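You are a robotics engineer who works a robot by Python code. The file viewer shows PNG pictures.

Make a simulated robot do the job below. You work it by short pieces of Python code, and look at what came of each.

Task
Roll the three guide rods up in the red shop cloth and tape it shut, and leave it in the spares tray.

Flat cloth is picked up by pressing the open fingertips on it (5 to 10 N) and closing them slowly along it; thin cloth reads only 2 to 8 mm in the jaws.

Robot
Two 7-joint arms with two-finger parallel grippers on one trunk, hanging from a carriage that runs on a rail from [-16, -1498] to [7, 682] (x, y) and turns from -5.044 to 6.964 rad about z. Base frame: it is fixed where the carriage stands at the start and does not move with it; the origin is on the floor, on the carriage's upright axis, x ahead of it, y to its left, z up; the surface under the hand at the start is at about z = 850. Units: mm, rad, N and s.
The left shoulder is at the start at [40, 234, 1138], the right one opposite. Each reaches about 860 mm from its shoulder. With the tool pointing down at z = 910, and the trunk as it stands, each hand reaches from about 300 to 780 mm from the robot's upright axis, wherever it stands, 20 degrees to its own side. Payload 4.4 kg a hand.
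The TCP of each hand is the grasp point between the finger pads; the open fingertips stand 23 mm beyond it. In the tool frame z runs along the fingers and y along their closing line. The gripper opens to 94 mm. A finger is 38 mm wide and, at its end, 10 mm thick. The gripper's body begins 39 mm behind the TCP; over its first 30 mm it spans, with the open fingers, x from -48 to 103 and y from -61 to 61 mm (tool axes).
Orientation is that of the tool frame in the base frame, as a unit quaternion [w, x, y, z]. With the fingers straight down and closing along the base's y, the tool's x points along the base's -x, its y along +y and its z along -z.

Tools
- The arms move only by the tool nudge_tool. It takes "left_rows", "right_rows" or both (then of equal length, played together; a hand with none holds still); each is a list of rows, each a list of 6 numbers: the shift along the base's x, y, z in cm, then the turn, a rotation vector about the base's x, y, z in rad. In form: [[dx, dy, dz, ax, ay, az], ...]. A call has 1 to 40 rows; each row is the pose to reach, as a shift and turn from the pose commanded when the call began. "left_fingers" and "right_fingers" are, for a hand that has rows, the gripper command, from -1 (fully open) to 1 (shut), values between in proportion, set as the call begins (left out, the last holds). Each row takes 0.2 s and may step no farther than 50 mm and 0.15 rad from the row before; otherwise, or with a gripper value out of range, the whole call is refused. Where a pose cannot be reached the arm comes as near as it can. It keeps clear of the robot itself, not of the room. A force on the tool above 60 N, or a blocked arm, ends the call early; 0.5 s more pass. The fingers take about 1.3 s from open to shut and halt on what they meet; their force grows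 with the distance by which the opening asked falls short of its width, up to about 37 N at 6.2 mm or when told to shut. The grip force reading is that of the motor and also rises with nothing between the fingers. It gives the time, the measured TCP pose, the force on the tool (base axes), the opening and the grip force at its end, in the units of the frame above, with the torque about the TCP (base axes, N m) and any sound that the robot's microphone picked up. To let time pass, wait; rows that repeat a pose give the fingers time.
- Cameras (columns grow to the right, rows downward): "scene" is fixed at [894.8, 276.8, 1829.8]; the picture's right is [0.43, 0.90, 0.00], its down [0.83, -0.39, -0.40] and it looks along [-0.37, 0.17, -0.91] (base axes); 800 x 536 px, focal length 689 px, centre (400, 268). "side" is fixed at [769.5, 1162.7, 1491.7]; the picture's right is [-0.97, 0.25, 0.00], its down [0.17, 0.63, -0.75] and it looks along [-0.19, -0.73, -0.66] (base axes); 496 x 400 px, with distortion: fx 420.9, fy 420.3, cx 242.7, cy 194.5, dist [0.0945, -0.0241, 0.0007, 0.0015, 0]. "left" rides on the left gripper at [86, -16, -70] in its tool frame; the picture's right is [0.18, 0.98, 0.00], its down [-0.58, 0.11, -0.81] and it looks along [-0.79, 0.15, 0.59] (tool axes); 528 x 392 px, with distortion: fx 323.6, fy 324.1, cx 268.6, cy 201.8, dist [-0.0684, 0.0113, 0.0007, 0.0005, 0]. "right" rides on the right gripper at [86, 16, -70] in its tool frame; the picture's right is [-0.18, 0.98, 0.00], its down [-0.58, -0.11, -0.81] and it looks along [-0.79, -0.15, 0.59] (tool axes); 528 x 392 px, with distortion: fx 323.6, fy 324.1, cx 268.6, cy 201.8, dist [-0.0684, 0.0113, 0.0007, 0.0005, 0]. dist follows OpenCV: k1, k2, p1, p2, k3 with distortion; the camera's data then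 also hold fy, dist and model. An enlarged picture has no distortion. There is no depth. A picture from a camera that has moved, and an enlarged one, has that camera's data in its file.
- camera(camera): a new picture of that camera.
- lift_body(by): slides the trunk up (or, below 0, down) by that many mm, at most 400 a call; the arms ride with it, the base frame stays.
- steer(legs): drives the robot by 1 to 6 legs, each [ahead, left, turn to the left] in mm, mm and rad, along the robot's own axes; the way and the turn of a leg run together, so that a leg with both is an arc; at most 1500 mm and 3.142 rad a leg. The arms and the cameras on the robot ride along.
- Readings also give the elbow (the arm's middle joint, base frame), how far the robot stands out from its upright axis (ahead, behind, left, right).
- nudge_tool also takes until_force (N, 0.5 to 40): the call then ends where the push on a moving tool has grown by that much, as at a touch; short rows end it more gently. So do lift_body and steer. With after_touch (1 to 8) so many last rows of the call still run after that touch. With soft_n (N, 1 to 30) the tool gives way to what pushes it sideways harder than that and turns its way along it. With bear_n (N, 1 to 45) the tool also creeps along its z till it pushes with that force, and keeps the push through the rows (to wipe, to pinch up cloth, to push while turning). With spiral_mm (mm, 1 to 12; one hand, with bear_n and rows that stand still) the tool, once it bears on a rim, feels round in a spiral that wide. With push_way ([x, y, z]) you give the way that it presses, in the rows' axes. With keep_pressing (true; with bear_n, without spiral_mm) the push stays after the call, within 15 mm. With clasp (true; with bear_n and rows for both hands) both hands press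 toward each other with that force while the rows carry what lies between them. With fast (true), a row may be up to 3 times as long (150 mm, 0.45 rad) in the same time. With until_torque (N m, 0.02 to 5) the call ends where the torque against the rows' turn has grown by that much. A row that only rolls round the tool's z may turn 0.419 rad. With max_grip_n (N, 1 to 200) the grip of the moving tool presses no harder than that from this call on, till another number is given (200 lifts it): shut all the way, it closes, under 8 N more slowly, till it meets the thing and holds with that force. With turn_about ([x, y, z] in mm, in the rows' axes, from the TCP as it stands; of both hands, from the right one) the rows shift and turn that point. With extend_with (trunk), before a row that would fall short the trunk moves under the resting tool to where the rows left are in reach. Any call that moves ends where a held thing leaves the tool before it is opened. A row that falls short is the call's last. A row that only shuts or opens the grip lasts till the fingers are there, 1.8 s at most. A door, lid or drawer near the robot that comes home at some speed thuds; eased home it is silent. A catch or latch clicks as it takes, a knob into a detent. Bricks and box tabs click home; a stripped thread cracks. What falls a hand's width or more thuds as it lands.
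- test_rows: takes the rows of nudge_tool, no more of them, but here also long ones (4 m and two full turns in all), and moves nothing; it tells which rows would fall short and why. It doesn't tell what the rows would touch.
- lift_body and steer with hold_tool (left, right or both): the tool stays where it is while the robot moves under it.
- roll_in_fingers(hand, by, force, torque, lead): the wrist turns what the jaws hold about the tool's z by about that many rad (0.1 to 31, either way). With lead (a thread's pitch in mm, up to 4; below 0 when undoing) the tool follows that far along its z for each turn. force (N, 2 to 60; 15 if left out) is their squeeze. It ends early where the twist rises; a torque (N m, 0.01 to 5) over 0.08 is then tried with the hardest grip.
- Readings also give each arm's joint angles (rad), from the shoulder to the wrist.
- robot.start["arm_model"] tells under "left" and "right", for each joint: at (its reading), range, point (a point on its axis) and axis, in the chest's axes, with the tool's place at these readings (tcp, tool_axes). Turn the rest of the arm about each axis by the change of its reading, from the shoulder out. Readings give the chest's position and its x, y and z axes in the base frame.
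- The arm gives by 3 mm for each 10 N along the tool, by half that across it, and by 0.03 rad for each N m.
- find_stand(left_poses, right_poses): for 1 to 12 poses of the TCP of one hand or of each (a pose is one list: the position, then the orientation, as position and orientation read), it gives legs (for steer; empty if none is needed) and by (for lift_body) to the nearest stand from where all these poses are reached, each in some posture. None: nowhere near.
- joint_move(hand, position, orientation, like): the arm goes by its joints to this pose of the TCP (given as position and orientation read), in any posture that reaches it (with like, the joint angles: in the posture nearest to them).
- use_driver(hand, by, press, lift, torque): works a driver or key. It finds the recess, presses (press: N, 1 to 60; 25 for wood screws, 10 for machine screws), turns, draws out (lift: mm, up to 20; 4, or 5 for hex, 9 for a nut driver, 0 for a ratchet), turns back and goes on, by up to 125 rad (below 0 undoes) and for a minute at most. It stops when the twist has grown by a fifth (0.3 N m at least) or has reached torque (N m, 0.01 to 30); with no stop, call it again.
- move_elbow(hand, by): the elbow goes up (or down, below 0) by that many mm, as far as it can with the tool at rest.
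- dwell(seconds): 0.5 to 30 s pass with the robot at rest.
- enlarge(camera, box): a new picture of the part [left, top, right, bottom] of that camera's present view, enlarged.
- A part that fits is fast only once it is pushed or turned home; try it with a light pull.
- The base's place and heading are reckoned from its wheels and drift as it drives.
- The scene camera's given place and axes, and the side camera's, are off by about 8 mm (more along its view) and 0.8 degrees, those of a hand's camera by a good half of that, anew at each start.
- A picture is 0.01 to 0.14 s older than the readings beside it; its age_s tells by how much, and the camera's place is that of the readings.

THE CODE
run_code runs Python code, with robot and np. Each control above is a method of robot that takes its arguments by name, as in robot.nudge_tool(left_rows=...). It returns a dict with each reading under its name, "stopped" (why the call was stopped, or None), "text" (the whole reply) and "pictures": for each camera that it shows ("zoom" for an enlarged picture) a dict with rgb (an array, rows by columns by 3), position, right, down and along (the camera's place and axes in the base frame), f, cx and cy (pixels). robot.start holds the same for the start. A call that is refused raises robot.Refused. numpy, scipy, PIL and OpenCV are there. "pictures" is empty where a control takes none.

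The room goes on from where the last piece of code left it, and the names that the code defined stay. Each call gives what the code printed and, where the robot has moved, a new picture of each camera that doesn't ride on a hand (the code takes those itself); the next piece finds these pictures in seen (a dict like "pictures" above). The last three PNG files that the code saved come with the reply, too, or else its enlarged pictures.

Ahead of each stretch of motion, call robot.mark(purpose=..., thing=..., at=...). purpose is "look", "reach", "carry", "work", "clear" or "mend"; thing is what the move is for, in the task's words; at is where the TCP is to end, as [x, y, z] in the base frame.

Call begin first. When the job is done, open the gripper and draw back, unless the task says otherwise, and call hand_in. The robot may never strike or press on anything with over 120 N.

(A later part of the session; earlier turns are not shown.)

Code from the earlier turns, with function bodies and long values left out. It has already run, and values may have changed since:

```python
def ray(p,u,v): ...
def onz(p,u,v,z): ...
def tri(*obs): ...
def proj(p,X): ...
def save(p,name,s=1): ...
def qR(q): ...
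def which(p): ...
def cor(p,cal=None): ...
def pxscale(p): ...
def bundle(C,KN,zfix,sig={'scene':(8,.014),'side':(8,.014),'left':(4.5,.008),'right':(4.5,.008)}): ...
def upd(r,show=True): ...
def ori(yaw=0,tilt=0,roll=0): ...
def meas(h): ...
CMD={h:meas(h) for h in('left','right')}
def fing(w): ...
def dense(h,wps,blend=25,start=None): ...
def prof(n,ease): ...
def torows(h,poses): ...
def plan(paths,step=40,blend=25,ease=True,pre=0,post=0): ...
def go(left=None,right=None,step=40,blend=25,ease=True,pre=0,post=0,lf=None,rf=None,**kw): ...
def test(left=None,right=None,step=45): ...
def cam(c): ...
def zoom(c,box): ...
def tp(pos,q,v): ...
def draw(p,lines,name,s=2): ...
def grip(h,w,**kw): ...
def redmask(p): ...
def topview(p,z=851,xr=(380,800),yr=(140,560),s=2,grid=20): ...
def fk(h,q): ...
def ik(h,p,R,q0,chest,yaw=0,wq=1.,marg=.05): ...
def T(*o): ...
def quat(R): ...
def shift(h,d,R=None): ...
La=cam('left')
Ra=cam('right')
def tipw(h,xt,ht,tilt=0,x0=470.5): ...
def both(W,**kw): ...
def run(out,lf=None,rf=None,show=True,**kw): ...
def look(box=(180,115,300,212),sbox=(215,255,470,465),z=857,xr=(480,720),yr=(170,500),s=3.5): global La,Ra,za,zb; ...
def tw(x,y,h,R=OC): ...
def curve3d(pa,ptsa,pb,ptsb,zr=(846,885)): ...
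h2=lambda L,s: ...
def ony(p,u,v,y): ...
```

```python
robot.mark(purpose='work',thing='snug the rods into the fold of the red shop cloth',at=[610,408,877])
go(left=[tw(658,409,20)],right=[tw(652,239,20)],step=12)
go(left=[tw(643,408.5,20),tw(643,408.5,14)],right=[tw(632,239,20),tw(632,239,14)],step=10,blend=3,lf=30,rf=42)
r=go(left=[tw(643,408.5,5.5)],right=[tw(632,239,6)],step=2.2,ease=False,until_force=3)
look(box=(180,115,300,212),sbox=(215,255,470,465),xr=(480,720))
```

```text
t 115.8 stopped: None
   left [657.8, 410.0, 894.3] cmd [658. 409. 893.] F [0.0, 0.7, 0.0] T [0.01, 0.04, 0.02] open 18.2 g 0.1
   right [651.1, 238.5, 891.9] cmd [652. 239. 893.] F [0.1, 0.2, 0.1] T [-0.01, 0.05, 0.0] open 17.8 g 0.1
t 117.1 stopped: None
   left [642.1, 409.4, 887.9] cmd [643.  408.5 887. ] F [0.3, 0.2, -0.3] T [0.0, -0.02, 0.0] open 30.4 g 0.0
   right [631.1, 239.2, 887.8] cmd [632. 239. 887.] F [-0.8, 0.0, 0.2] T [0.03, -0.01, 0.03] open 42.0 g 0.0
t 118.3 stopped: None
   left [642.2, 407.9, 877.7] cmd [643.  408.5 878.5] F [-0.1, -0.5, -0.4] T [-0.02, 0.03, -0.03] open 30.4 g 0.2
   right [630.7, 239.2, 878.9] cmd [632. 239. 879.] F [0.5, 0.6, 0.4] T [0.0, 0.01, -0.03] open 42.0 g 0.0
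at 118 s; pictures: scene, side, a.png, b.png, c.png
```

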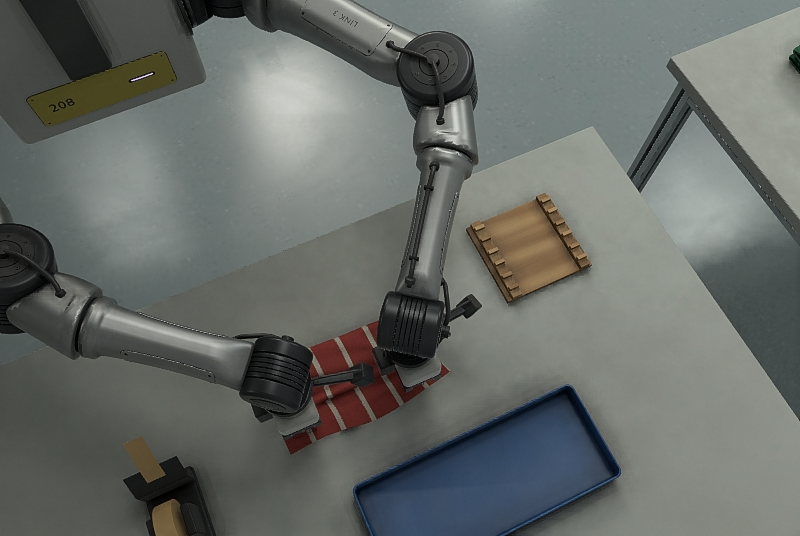

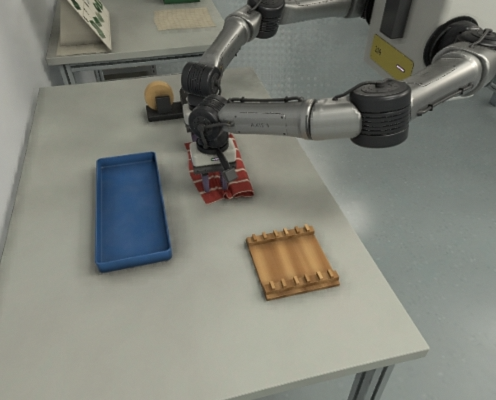

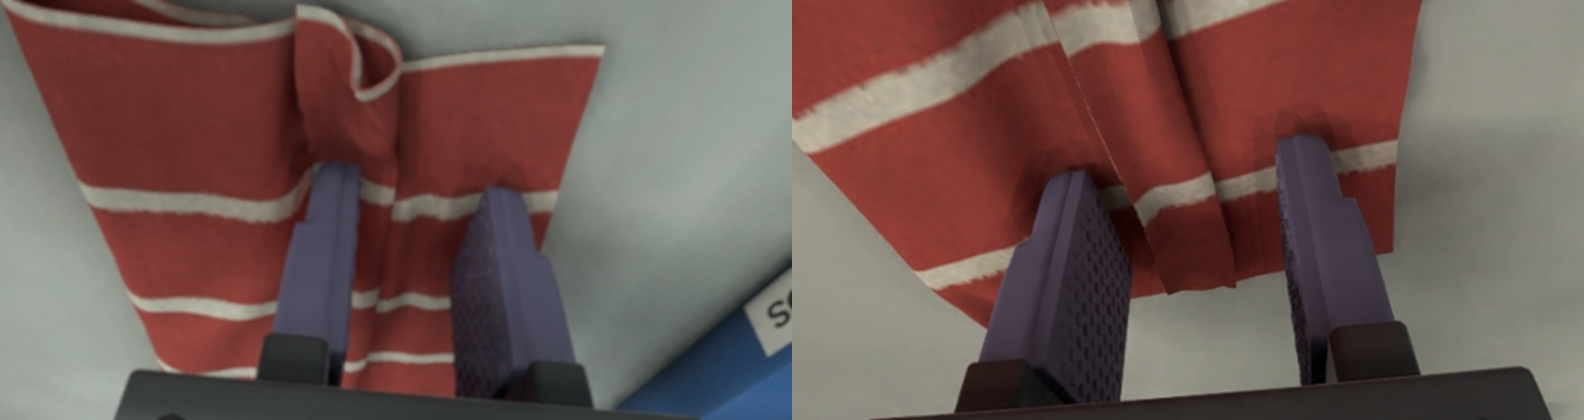

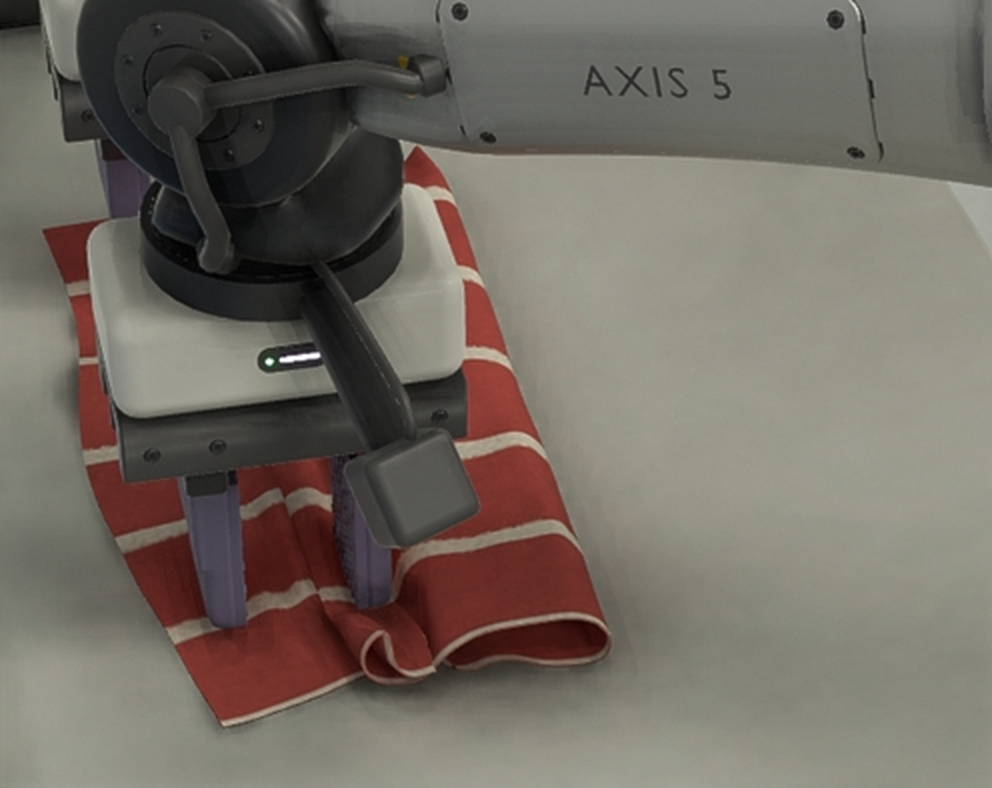

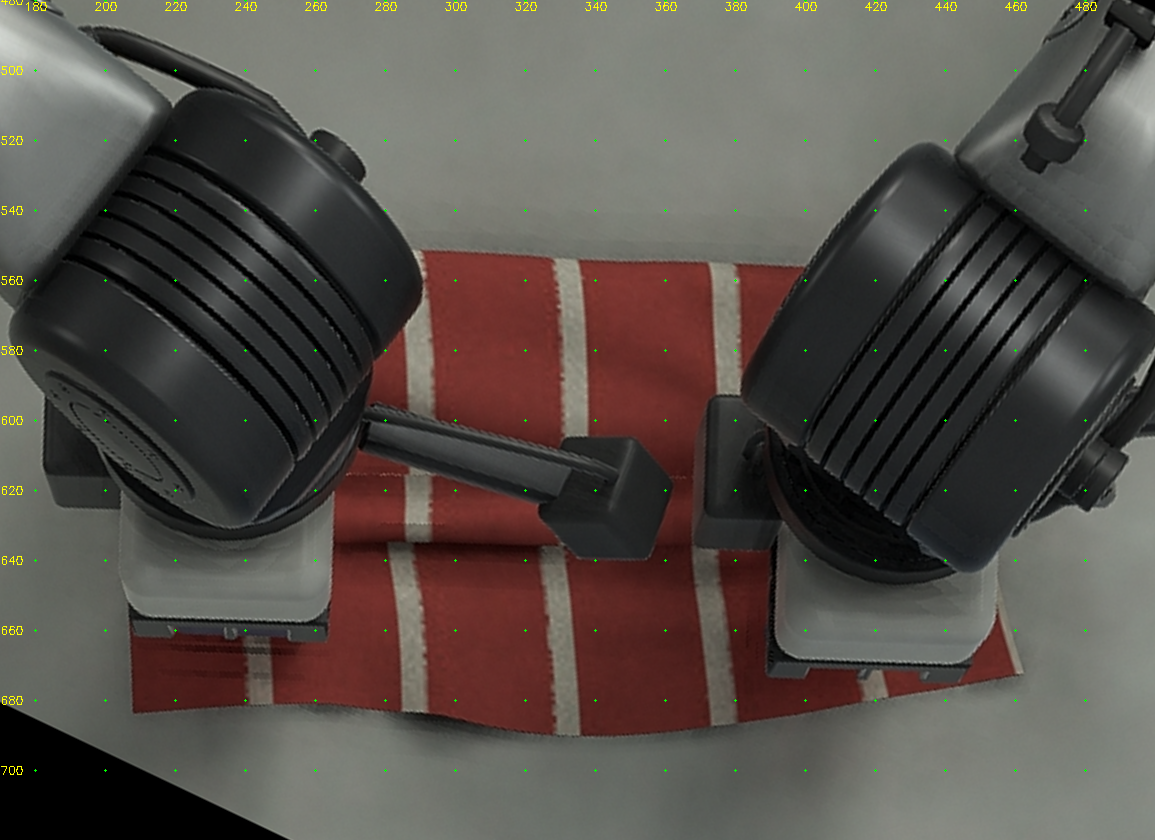

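```python
go(left=shift('left',[-32,1,0]),right=shift('right',[-16,0.5,-1]),step=4.5,ease=False)
look(box=(180,115,300,212),sbox=(215,255,470,465),xr=(480,720))
```

```text
t 120.2 stopped: None
   left [611.4, 412.0, 881.5] cmd [611.  409.5 878.5] F [1.1, -0.1, -0.1] T [-0.03, 0.01, 0.05] open 30.4 g 0.0
   right [615.8, 240.2, 878.7] cmd [616.  239.5 878. ] F [0.5, 1.0, 1.0] T [0.0, 0.03, 0.0] open 41.8 g 0.1
at 120 s; pictures: scene, side, a.png, b.png, c.png
```

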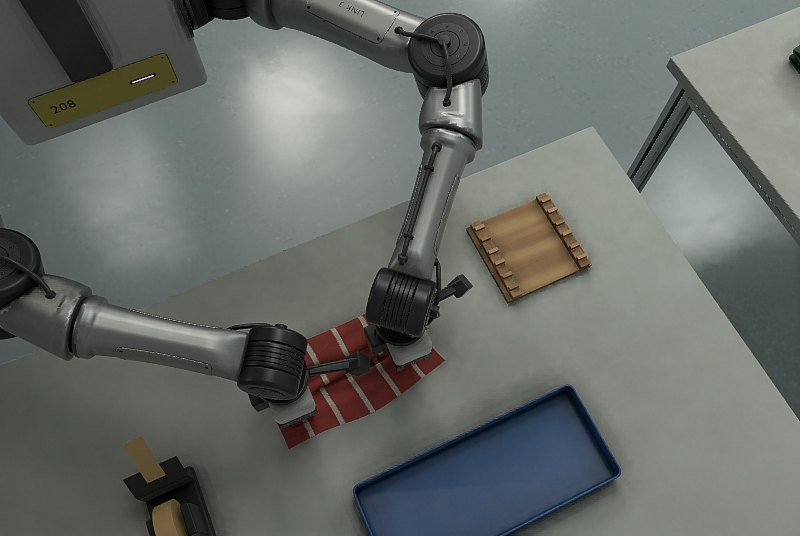

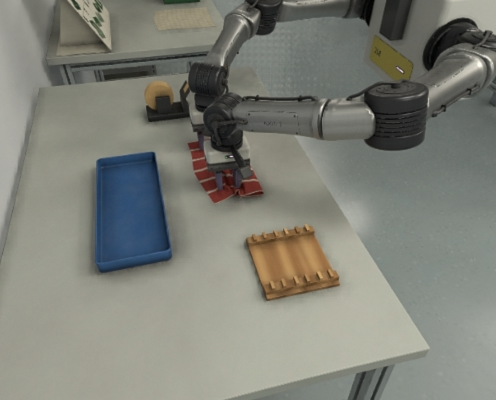

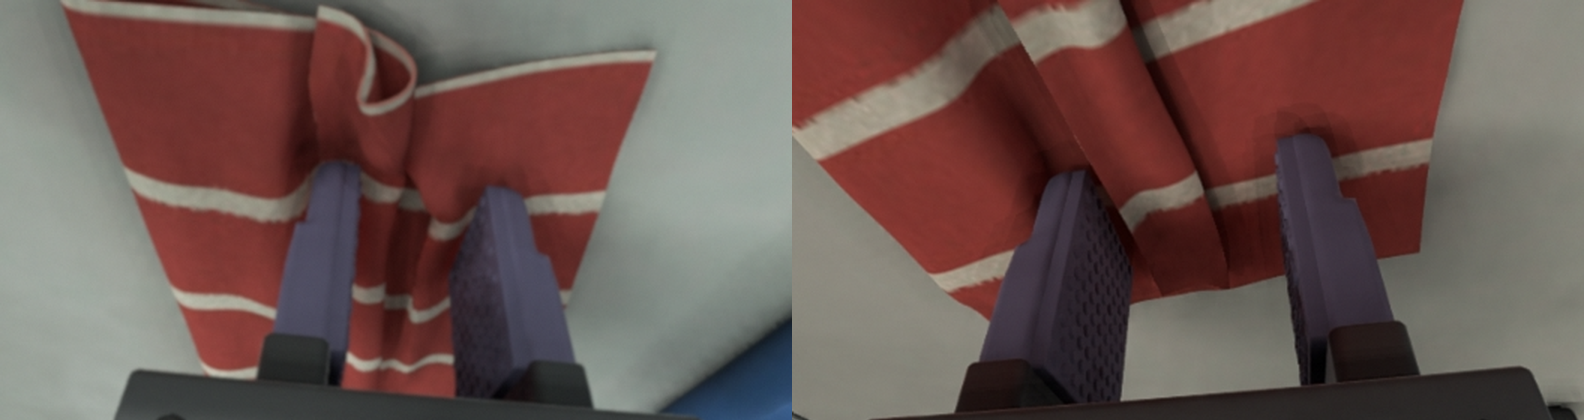

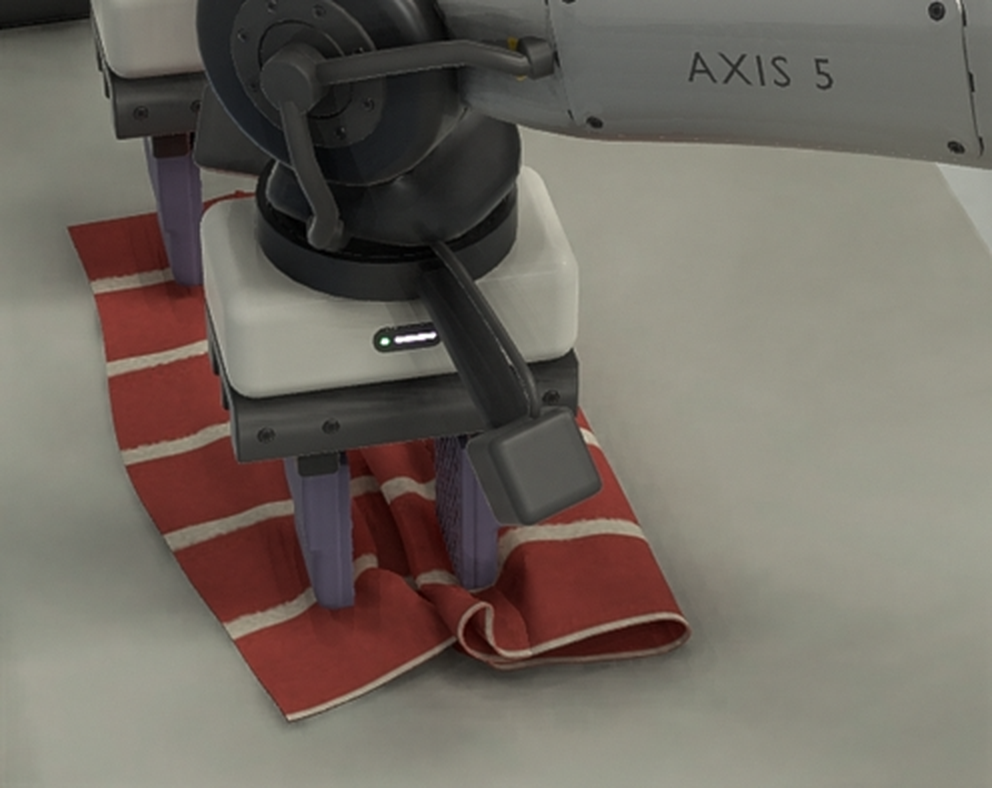

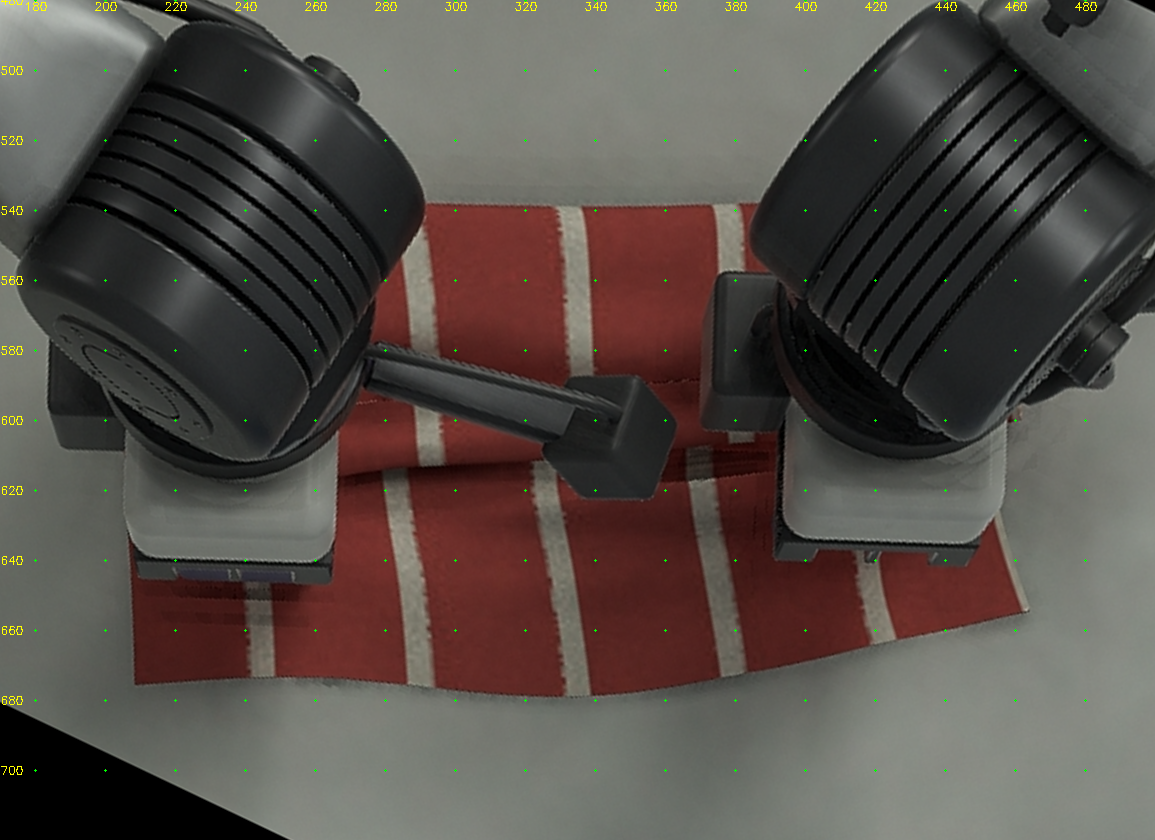

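```python
robot.mark(purpose='work',thing='slide the wrapped rods back to make room for rolling',at=[530,412,878])
go(left=shift('left',[-38,1,-1.5]),right=shift('right',[-42,1.5,0]),step=5,ease=False,until_force=9)
look(box=(195,115,315,212),sbox=(205,235,460,445),xr=(440,690))
```

```text
t 123.2 stopped: None
   left [572.6, 411.2, 877.4] cmd [573.  410.5 877. ] F [1.5, 0.3, 1.8] T [0.0, -0.01, 0.0] open 30.4 g 0.0
   right [573.9, 240.1, 878.1] cmd [574. 241. 878.] F [1.3, 0.0, 1.7] T [-0.01, 0.04, 0.01] open 41.8 g 0.1
at 123 s; pictures: scene, side, a.png, b.png, c.png
```

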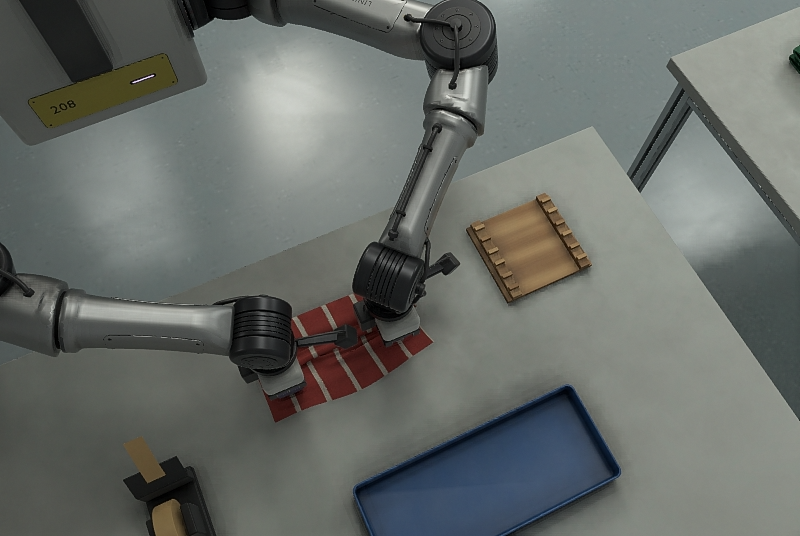

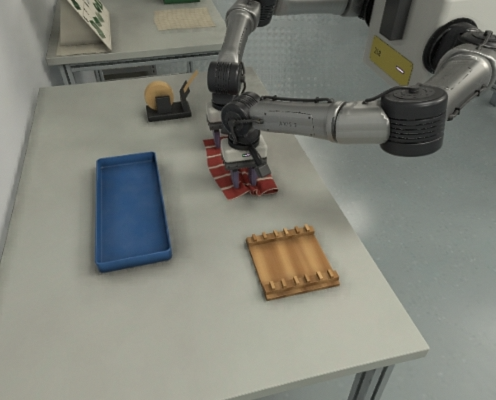

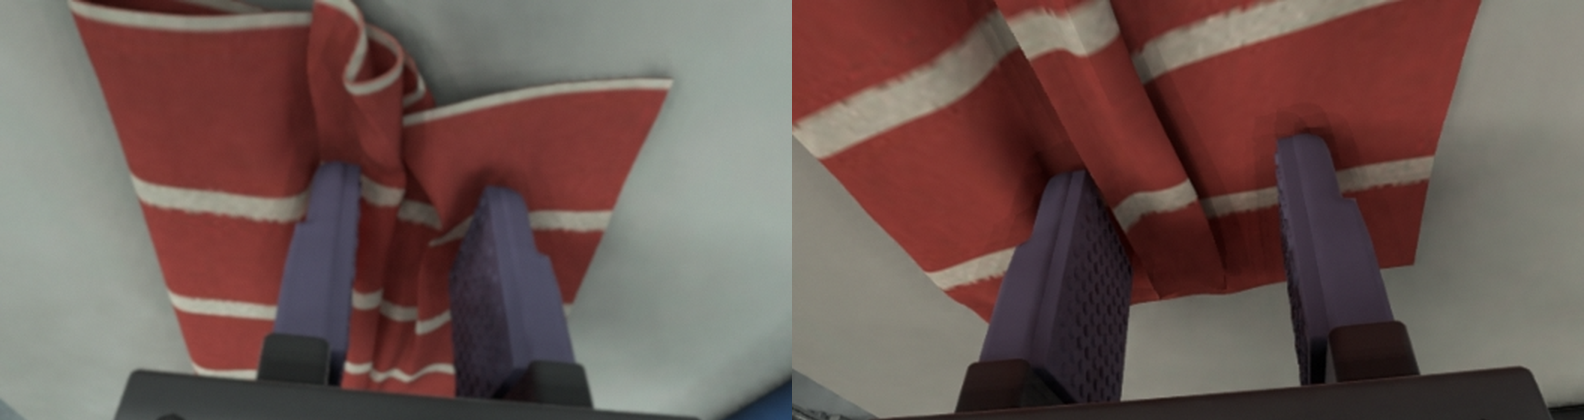

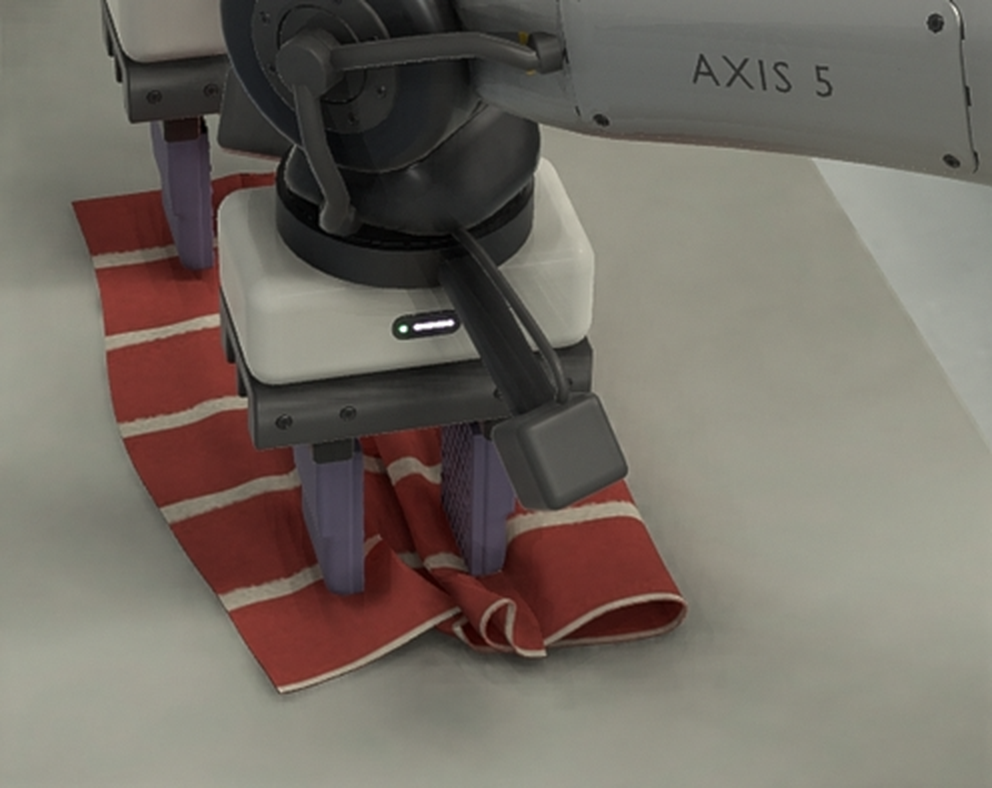

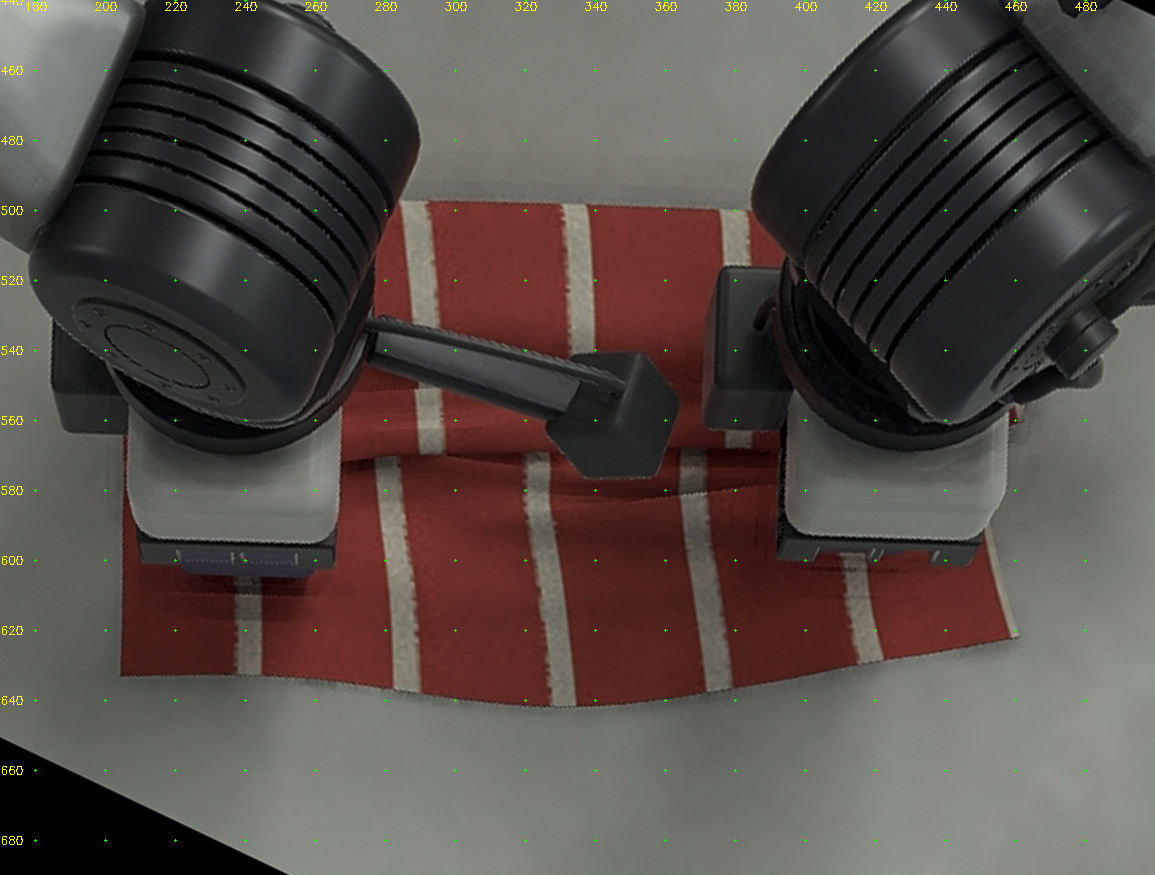

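```python
go(left=shift('left',[-54,1,0.5]),right=shift('right',[-55,1.5,0]),step=7,ease=False)
robot.mark(purpose='work',thing='smooth the tail of the red shop cloth',at=[585,412,874])
pl,pr=CMD['left'][0],CMD['right'][0]
go(left=[tw(pl[0]+2,pl[1],24),tw(552,412,24),tw(553,412,12)],right=[tw(pr[0]+2,pr[1],24),tw(525,215,50)],step=16,blend=6)
look(box=(205,115,325,212),sbox=(195,215,450,425),xr=(400,650))
```

```text
t 125.1 stopped: None
   left [518.4, 413.3, 878.0] cmd [519.  411.5 877.5] F [0.6, 0.2, 2.0] T [0.01, 0.01, 0.04] open 30.3 g 0.0
   right [518.8, 242.9, 878.3] cmd [519.  242.5 878. ] F [2.1, 0.8, 2.5] T [0.0, 0.01, -0.01] open 41.8 g 0.0
t 127.3 stopped: None
   left [552.5, 411.1, 887.1] cmd [553. 412. 885.] F [-0.1, 0.4, -0.5] T [0.01, 0.02, 0.0] open 30.0 g 0.0
   right [524.2, 215.7, 923.0] cmd [525. 215. 923.] F [-0.2, 0.9, -0.1] T [0.0, -0.01, 0.02] open 42.0 g 0.1
at 127 s; pictures: scene, side, a.png, b.png, c.png
```

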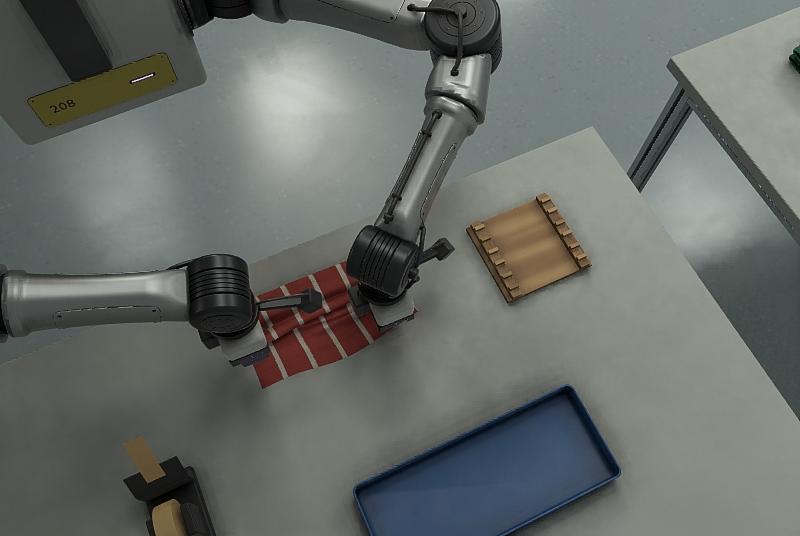

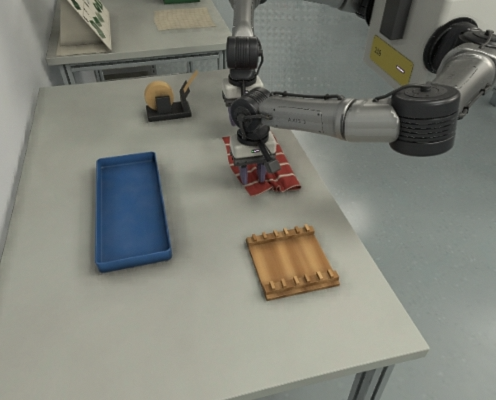

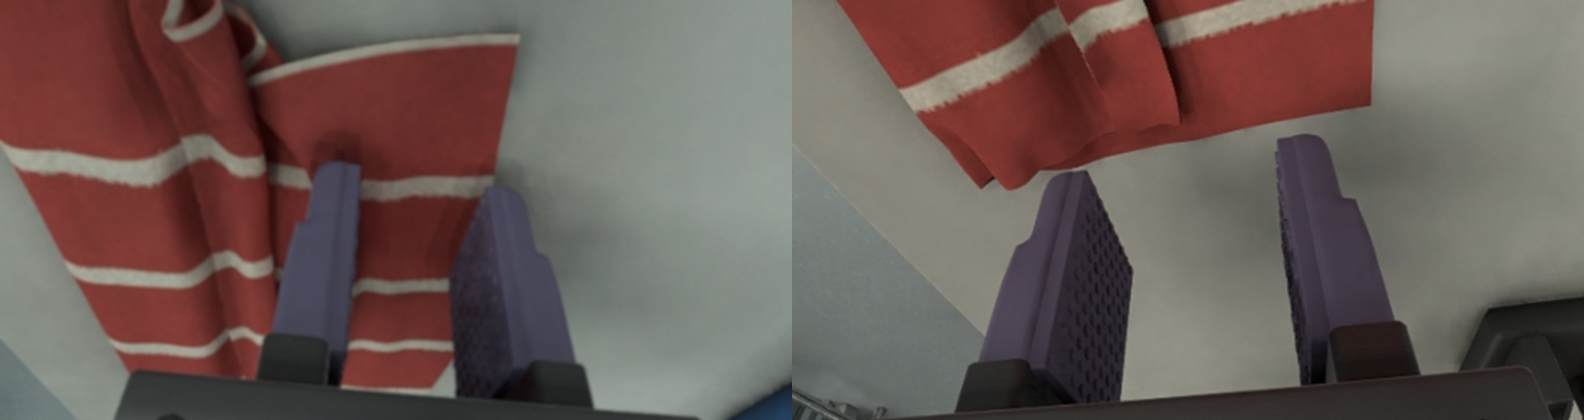

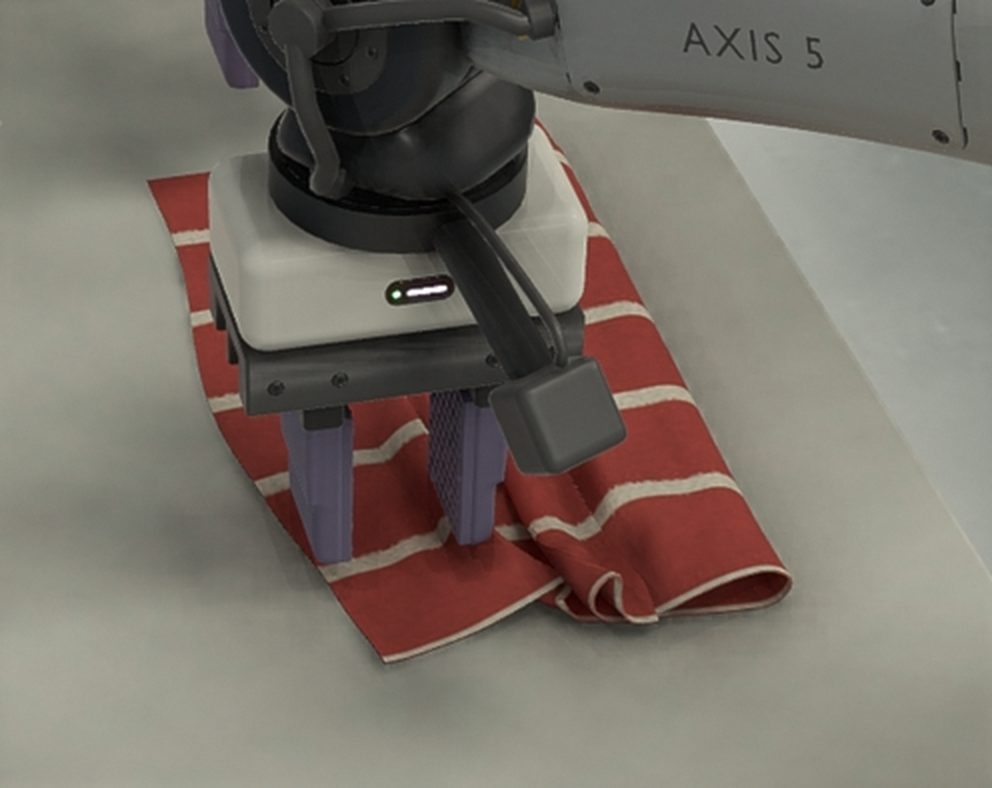

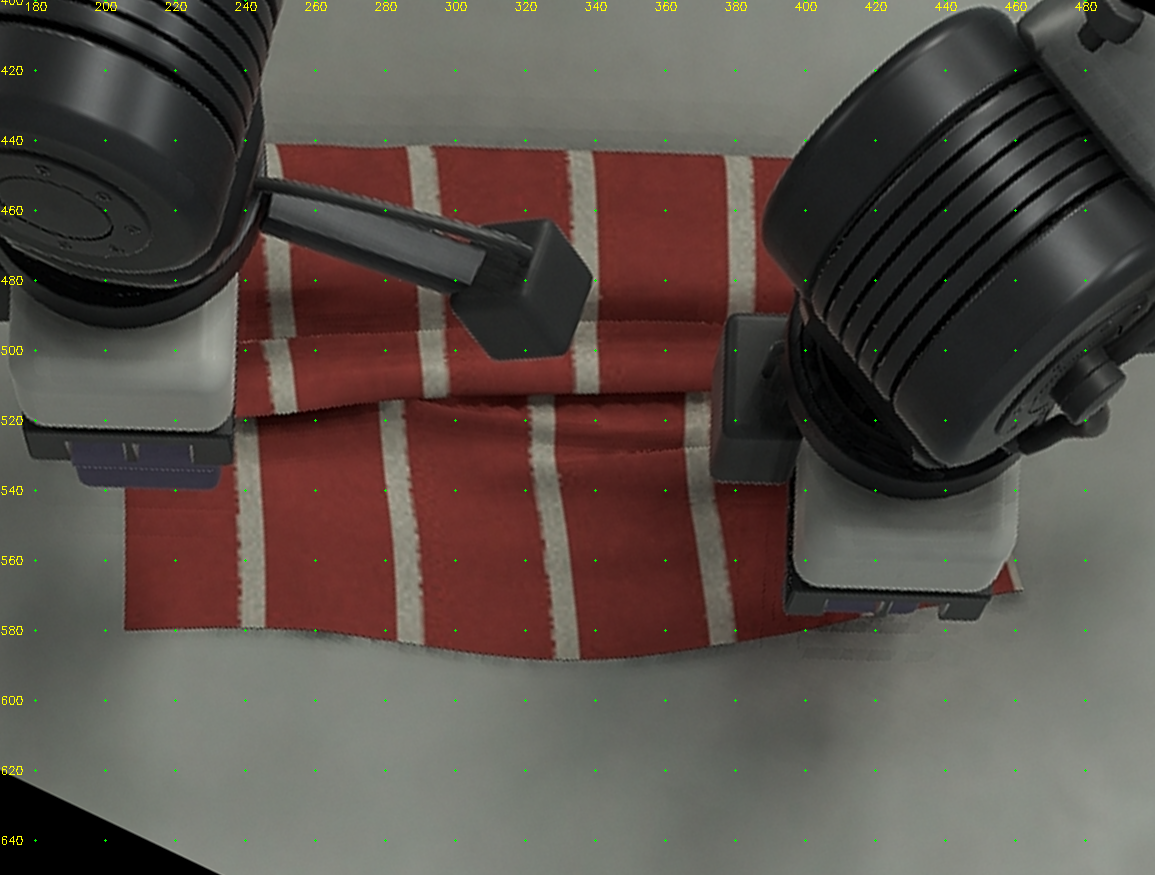

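```python
go(left=[tw(558,420,9),tw(558,420,4)],step=4,blend=2,lf=10)
go(left=shift('left',[0,0,-1]),post=3,bear_n=2)
go(left=shift('left',[19,3,0]),step=4,ease=False,bear_n=2)
look(box=(205,115,325,212),sbox=(195,215,450,425),xr=(400,650))
```

```text
t 128.8 stopped: None
   left [557.6, 420.0, 876.3] cmd [558. 420. 877.] F [0.0, 0.2, -1.0] T [0.01, -0.03, -0.01] open 10.0 g 0.1
t 129.7 stopped: None
   left [557.3, 420.1, 873.5] cmd [557.3 420.1 873.5] F [-0.5, 0.5, 2.4] T [0.0, -0.03, -0.01] open 10.0 g 0.1
t 131.1 stopped: None
   left [577.2, 423.4, 874.3] cmd [577.2 423.4 874.3] F [-1.0, -0.2, -0.3] T [0.04, -0.02, -0.01] open 10.0 g 0.1
at 131 s; pictures: scene, side, a.png, b.png, c.png
```

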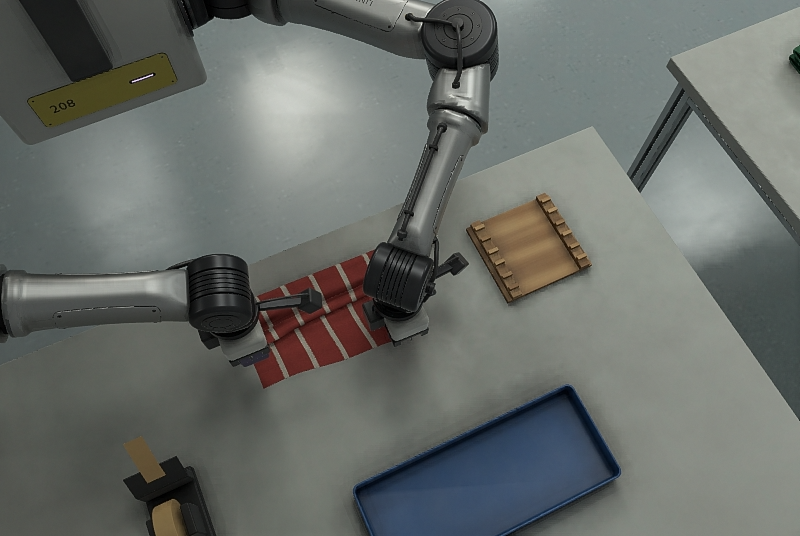

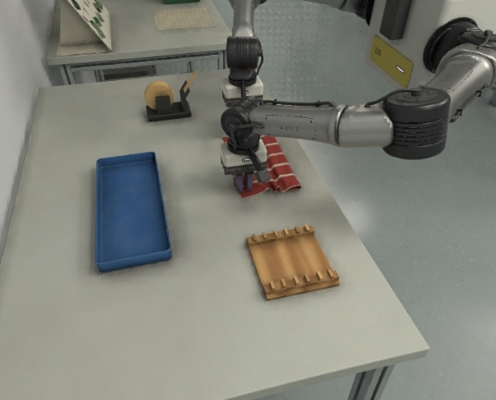

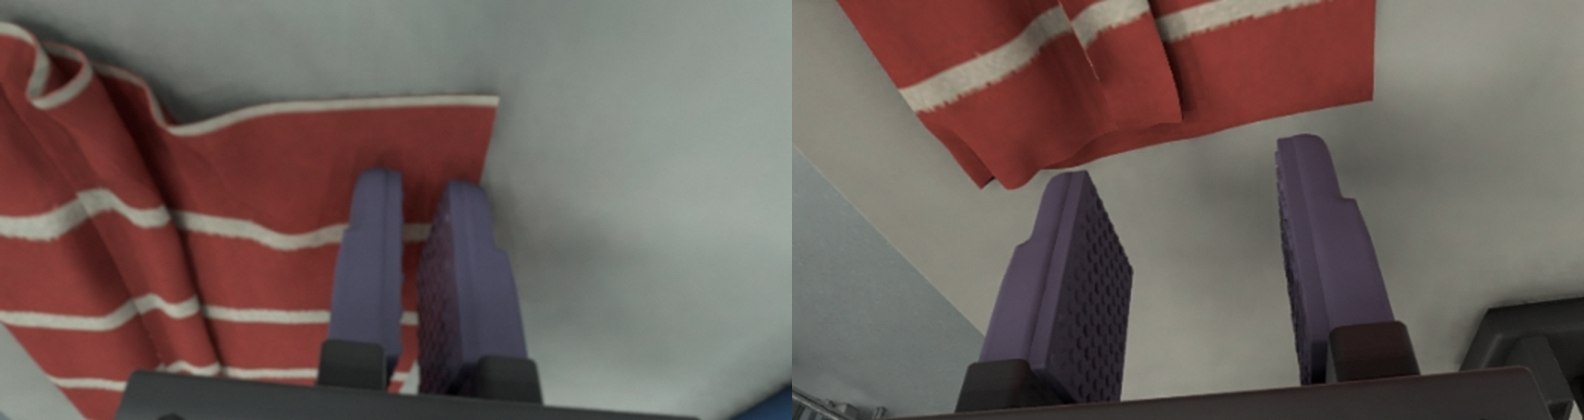

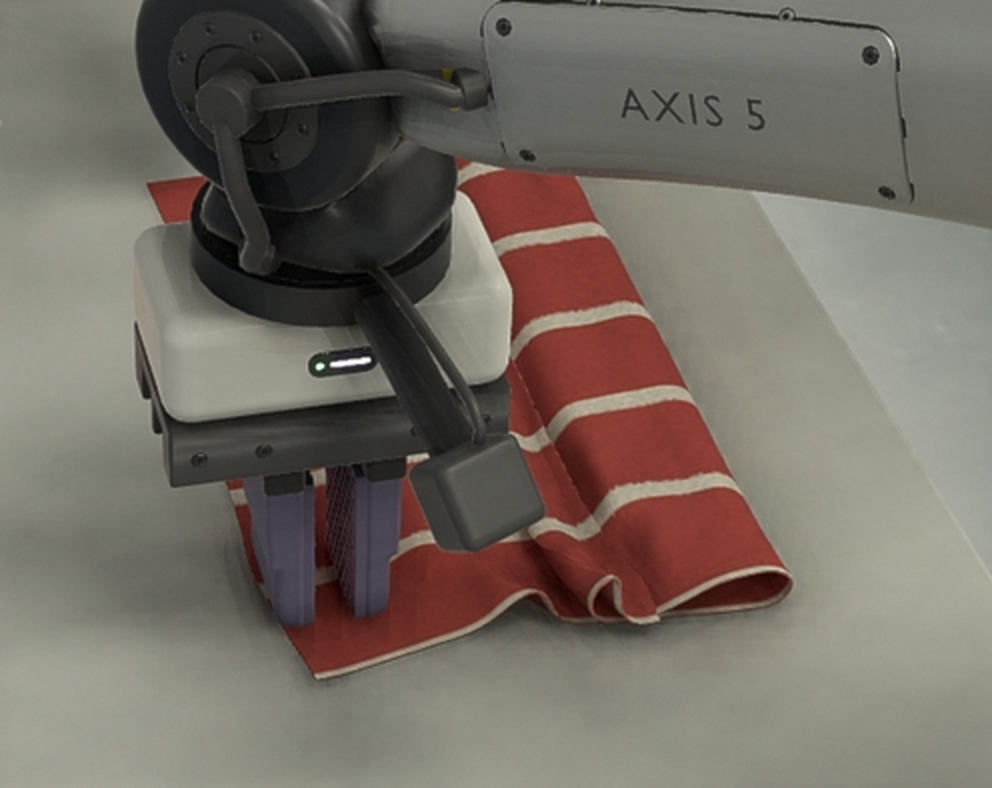

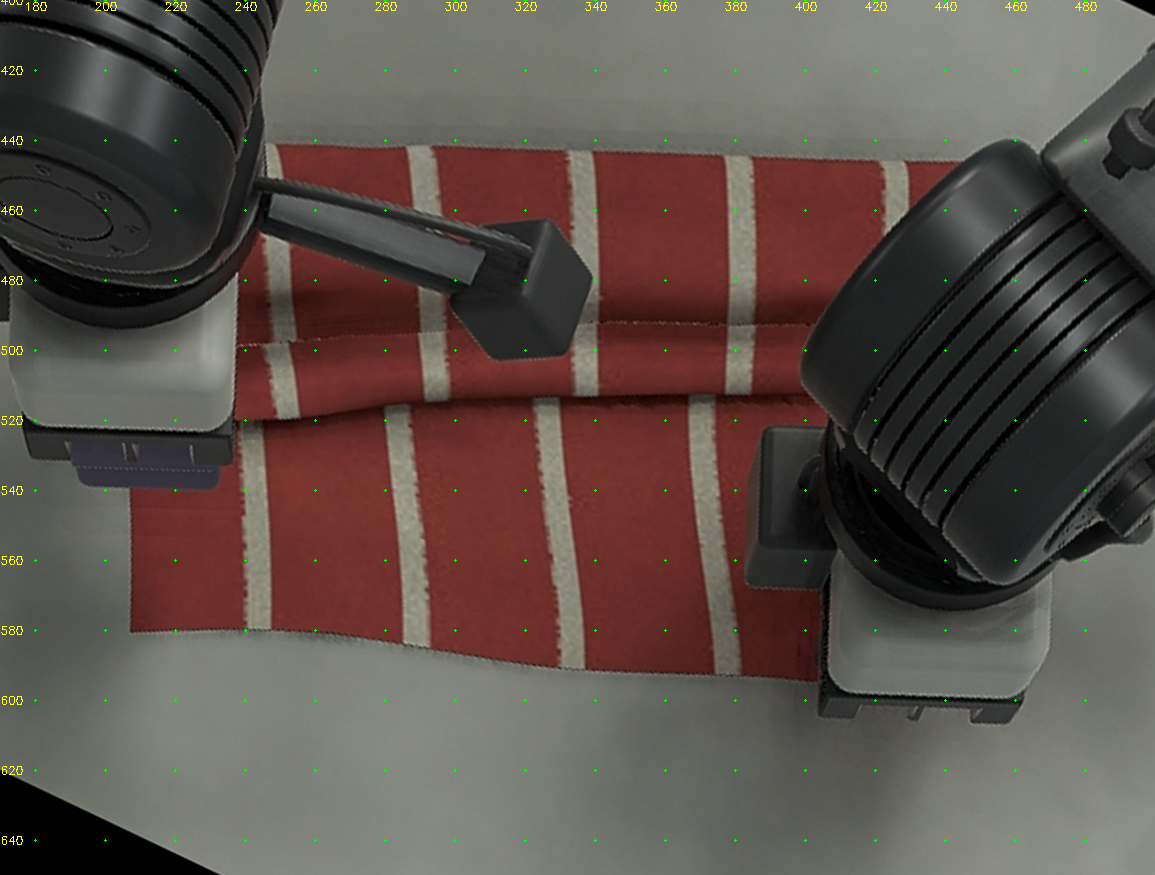

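```python
OP=ori(88.4)
robot.mark(purpose='reach',thing='top of the wrapped rods',at=[468,398,889])
PA=dict(left=[tw(572,423,28,ori(5)),tw(485,402,42,ori(80)),tw(468.5,398,26,OP)],right=[tw(505,225,50,ori(30)),tw(470,254,42,ori(84)),tw(464.5,258,26,OP)])
test(**PA)
go(**PA,step=45,blend=15,lf=20,rf=20)
look(box=(205,115,325,212),sbox=(195,215,450,425),xr=(400,650))
```

```text
every row is in reach
t 134.4 stopped: None
   left [467.5, 397.5, 899.9] cmd [468.5 398.  899. ] F [0.5, -0.5, 0.4] T [-0.01, 0.02, 0.01] open 20.6 g 0.0
   right [464.2, 258.2, 899.3] cmd [464.5 258.  899. ] F [1.1, 0.0, 0.2] T [0.01, 0.0, -0.02] open 19.9 g 0.1
at 134 s; pictures: scene, side, a.png, b.png, c.png
```

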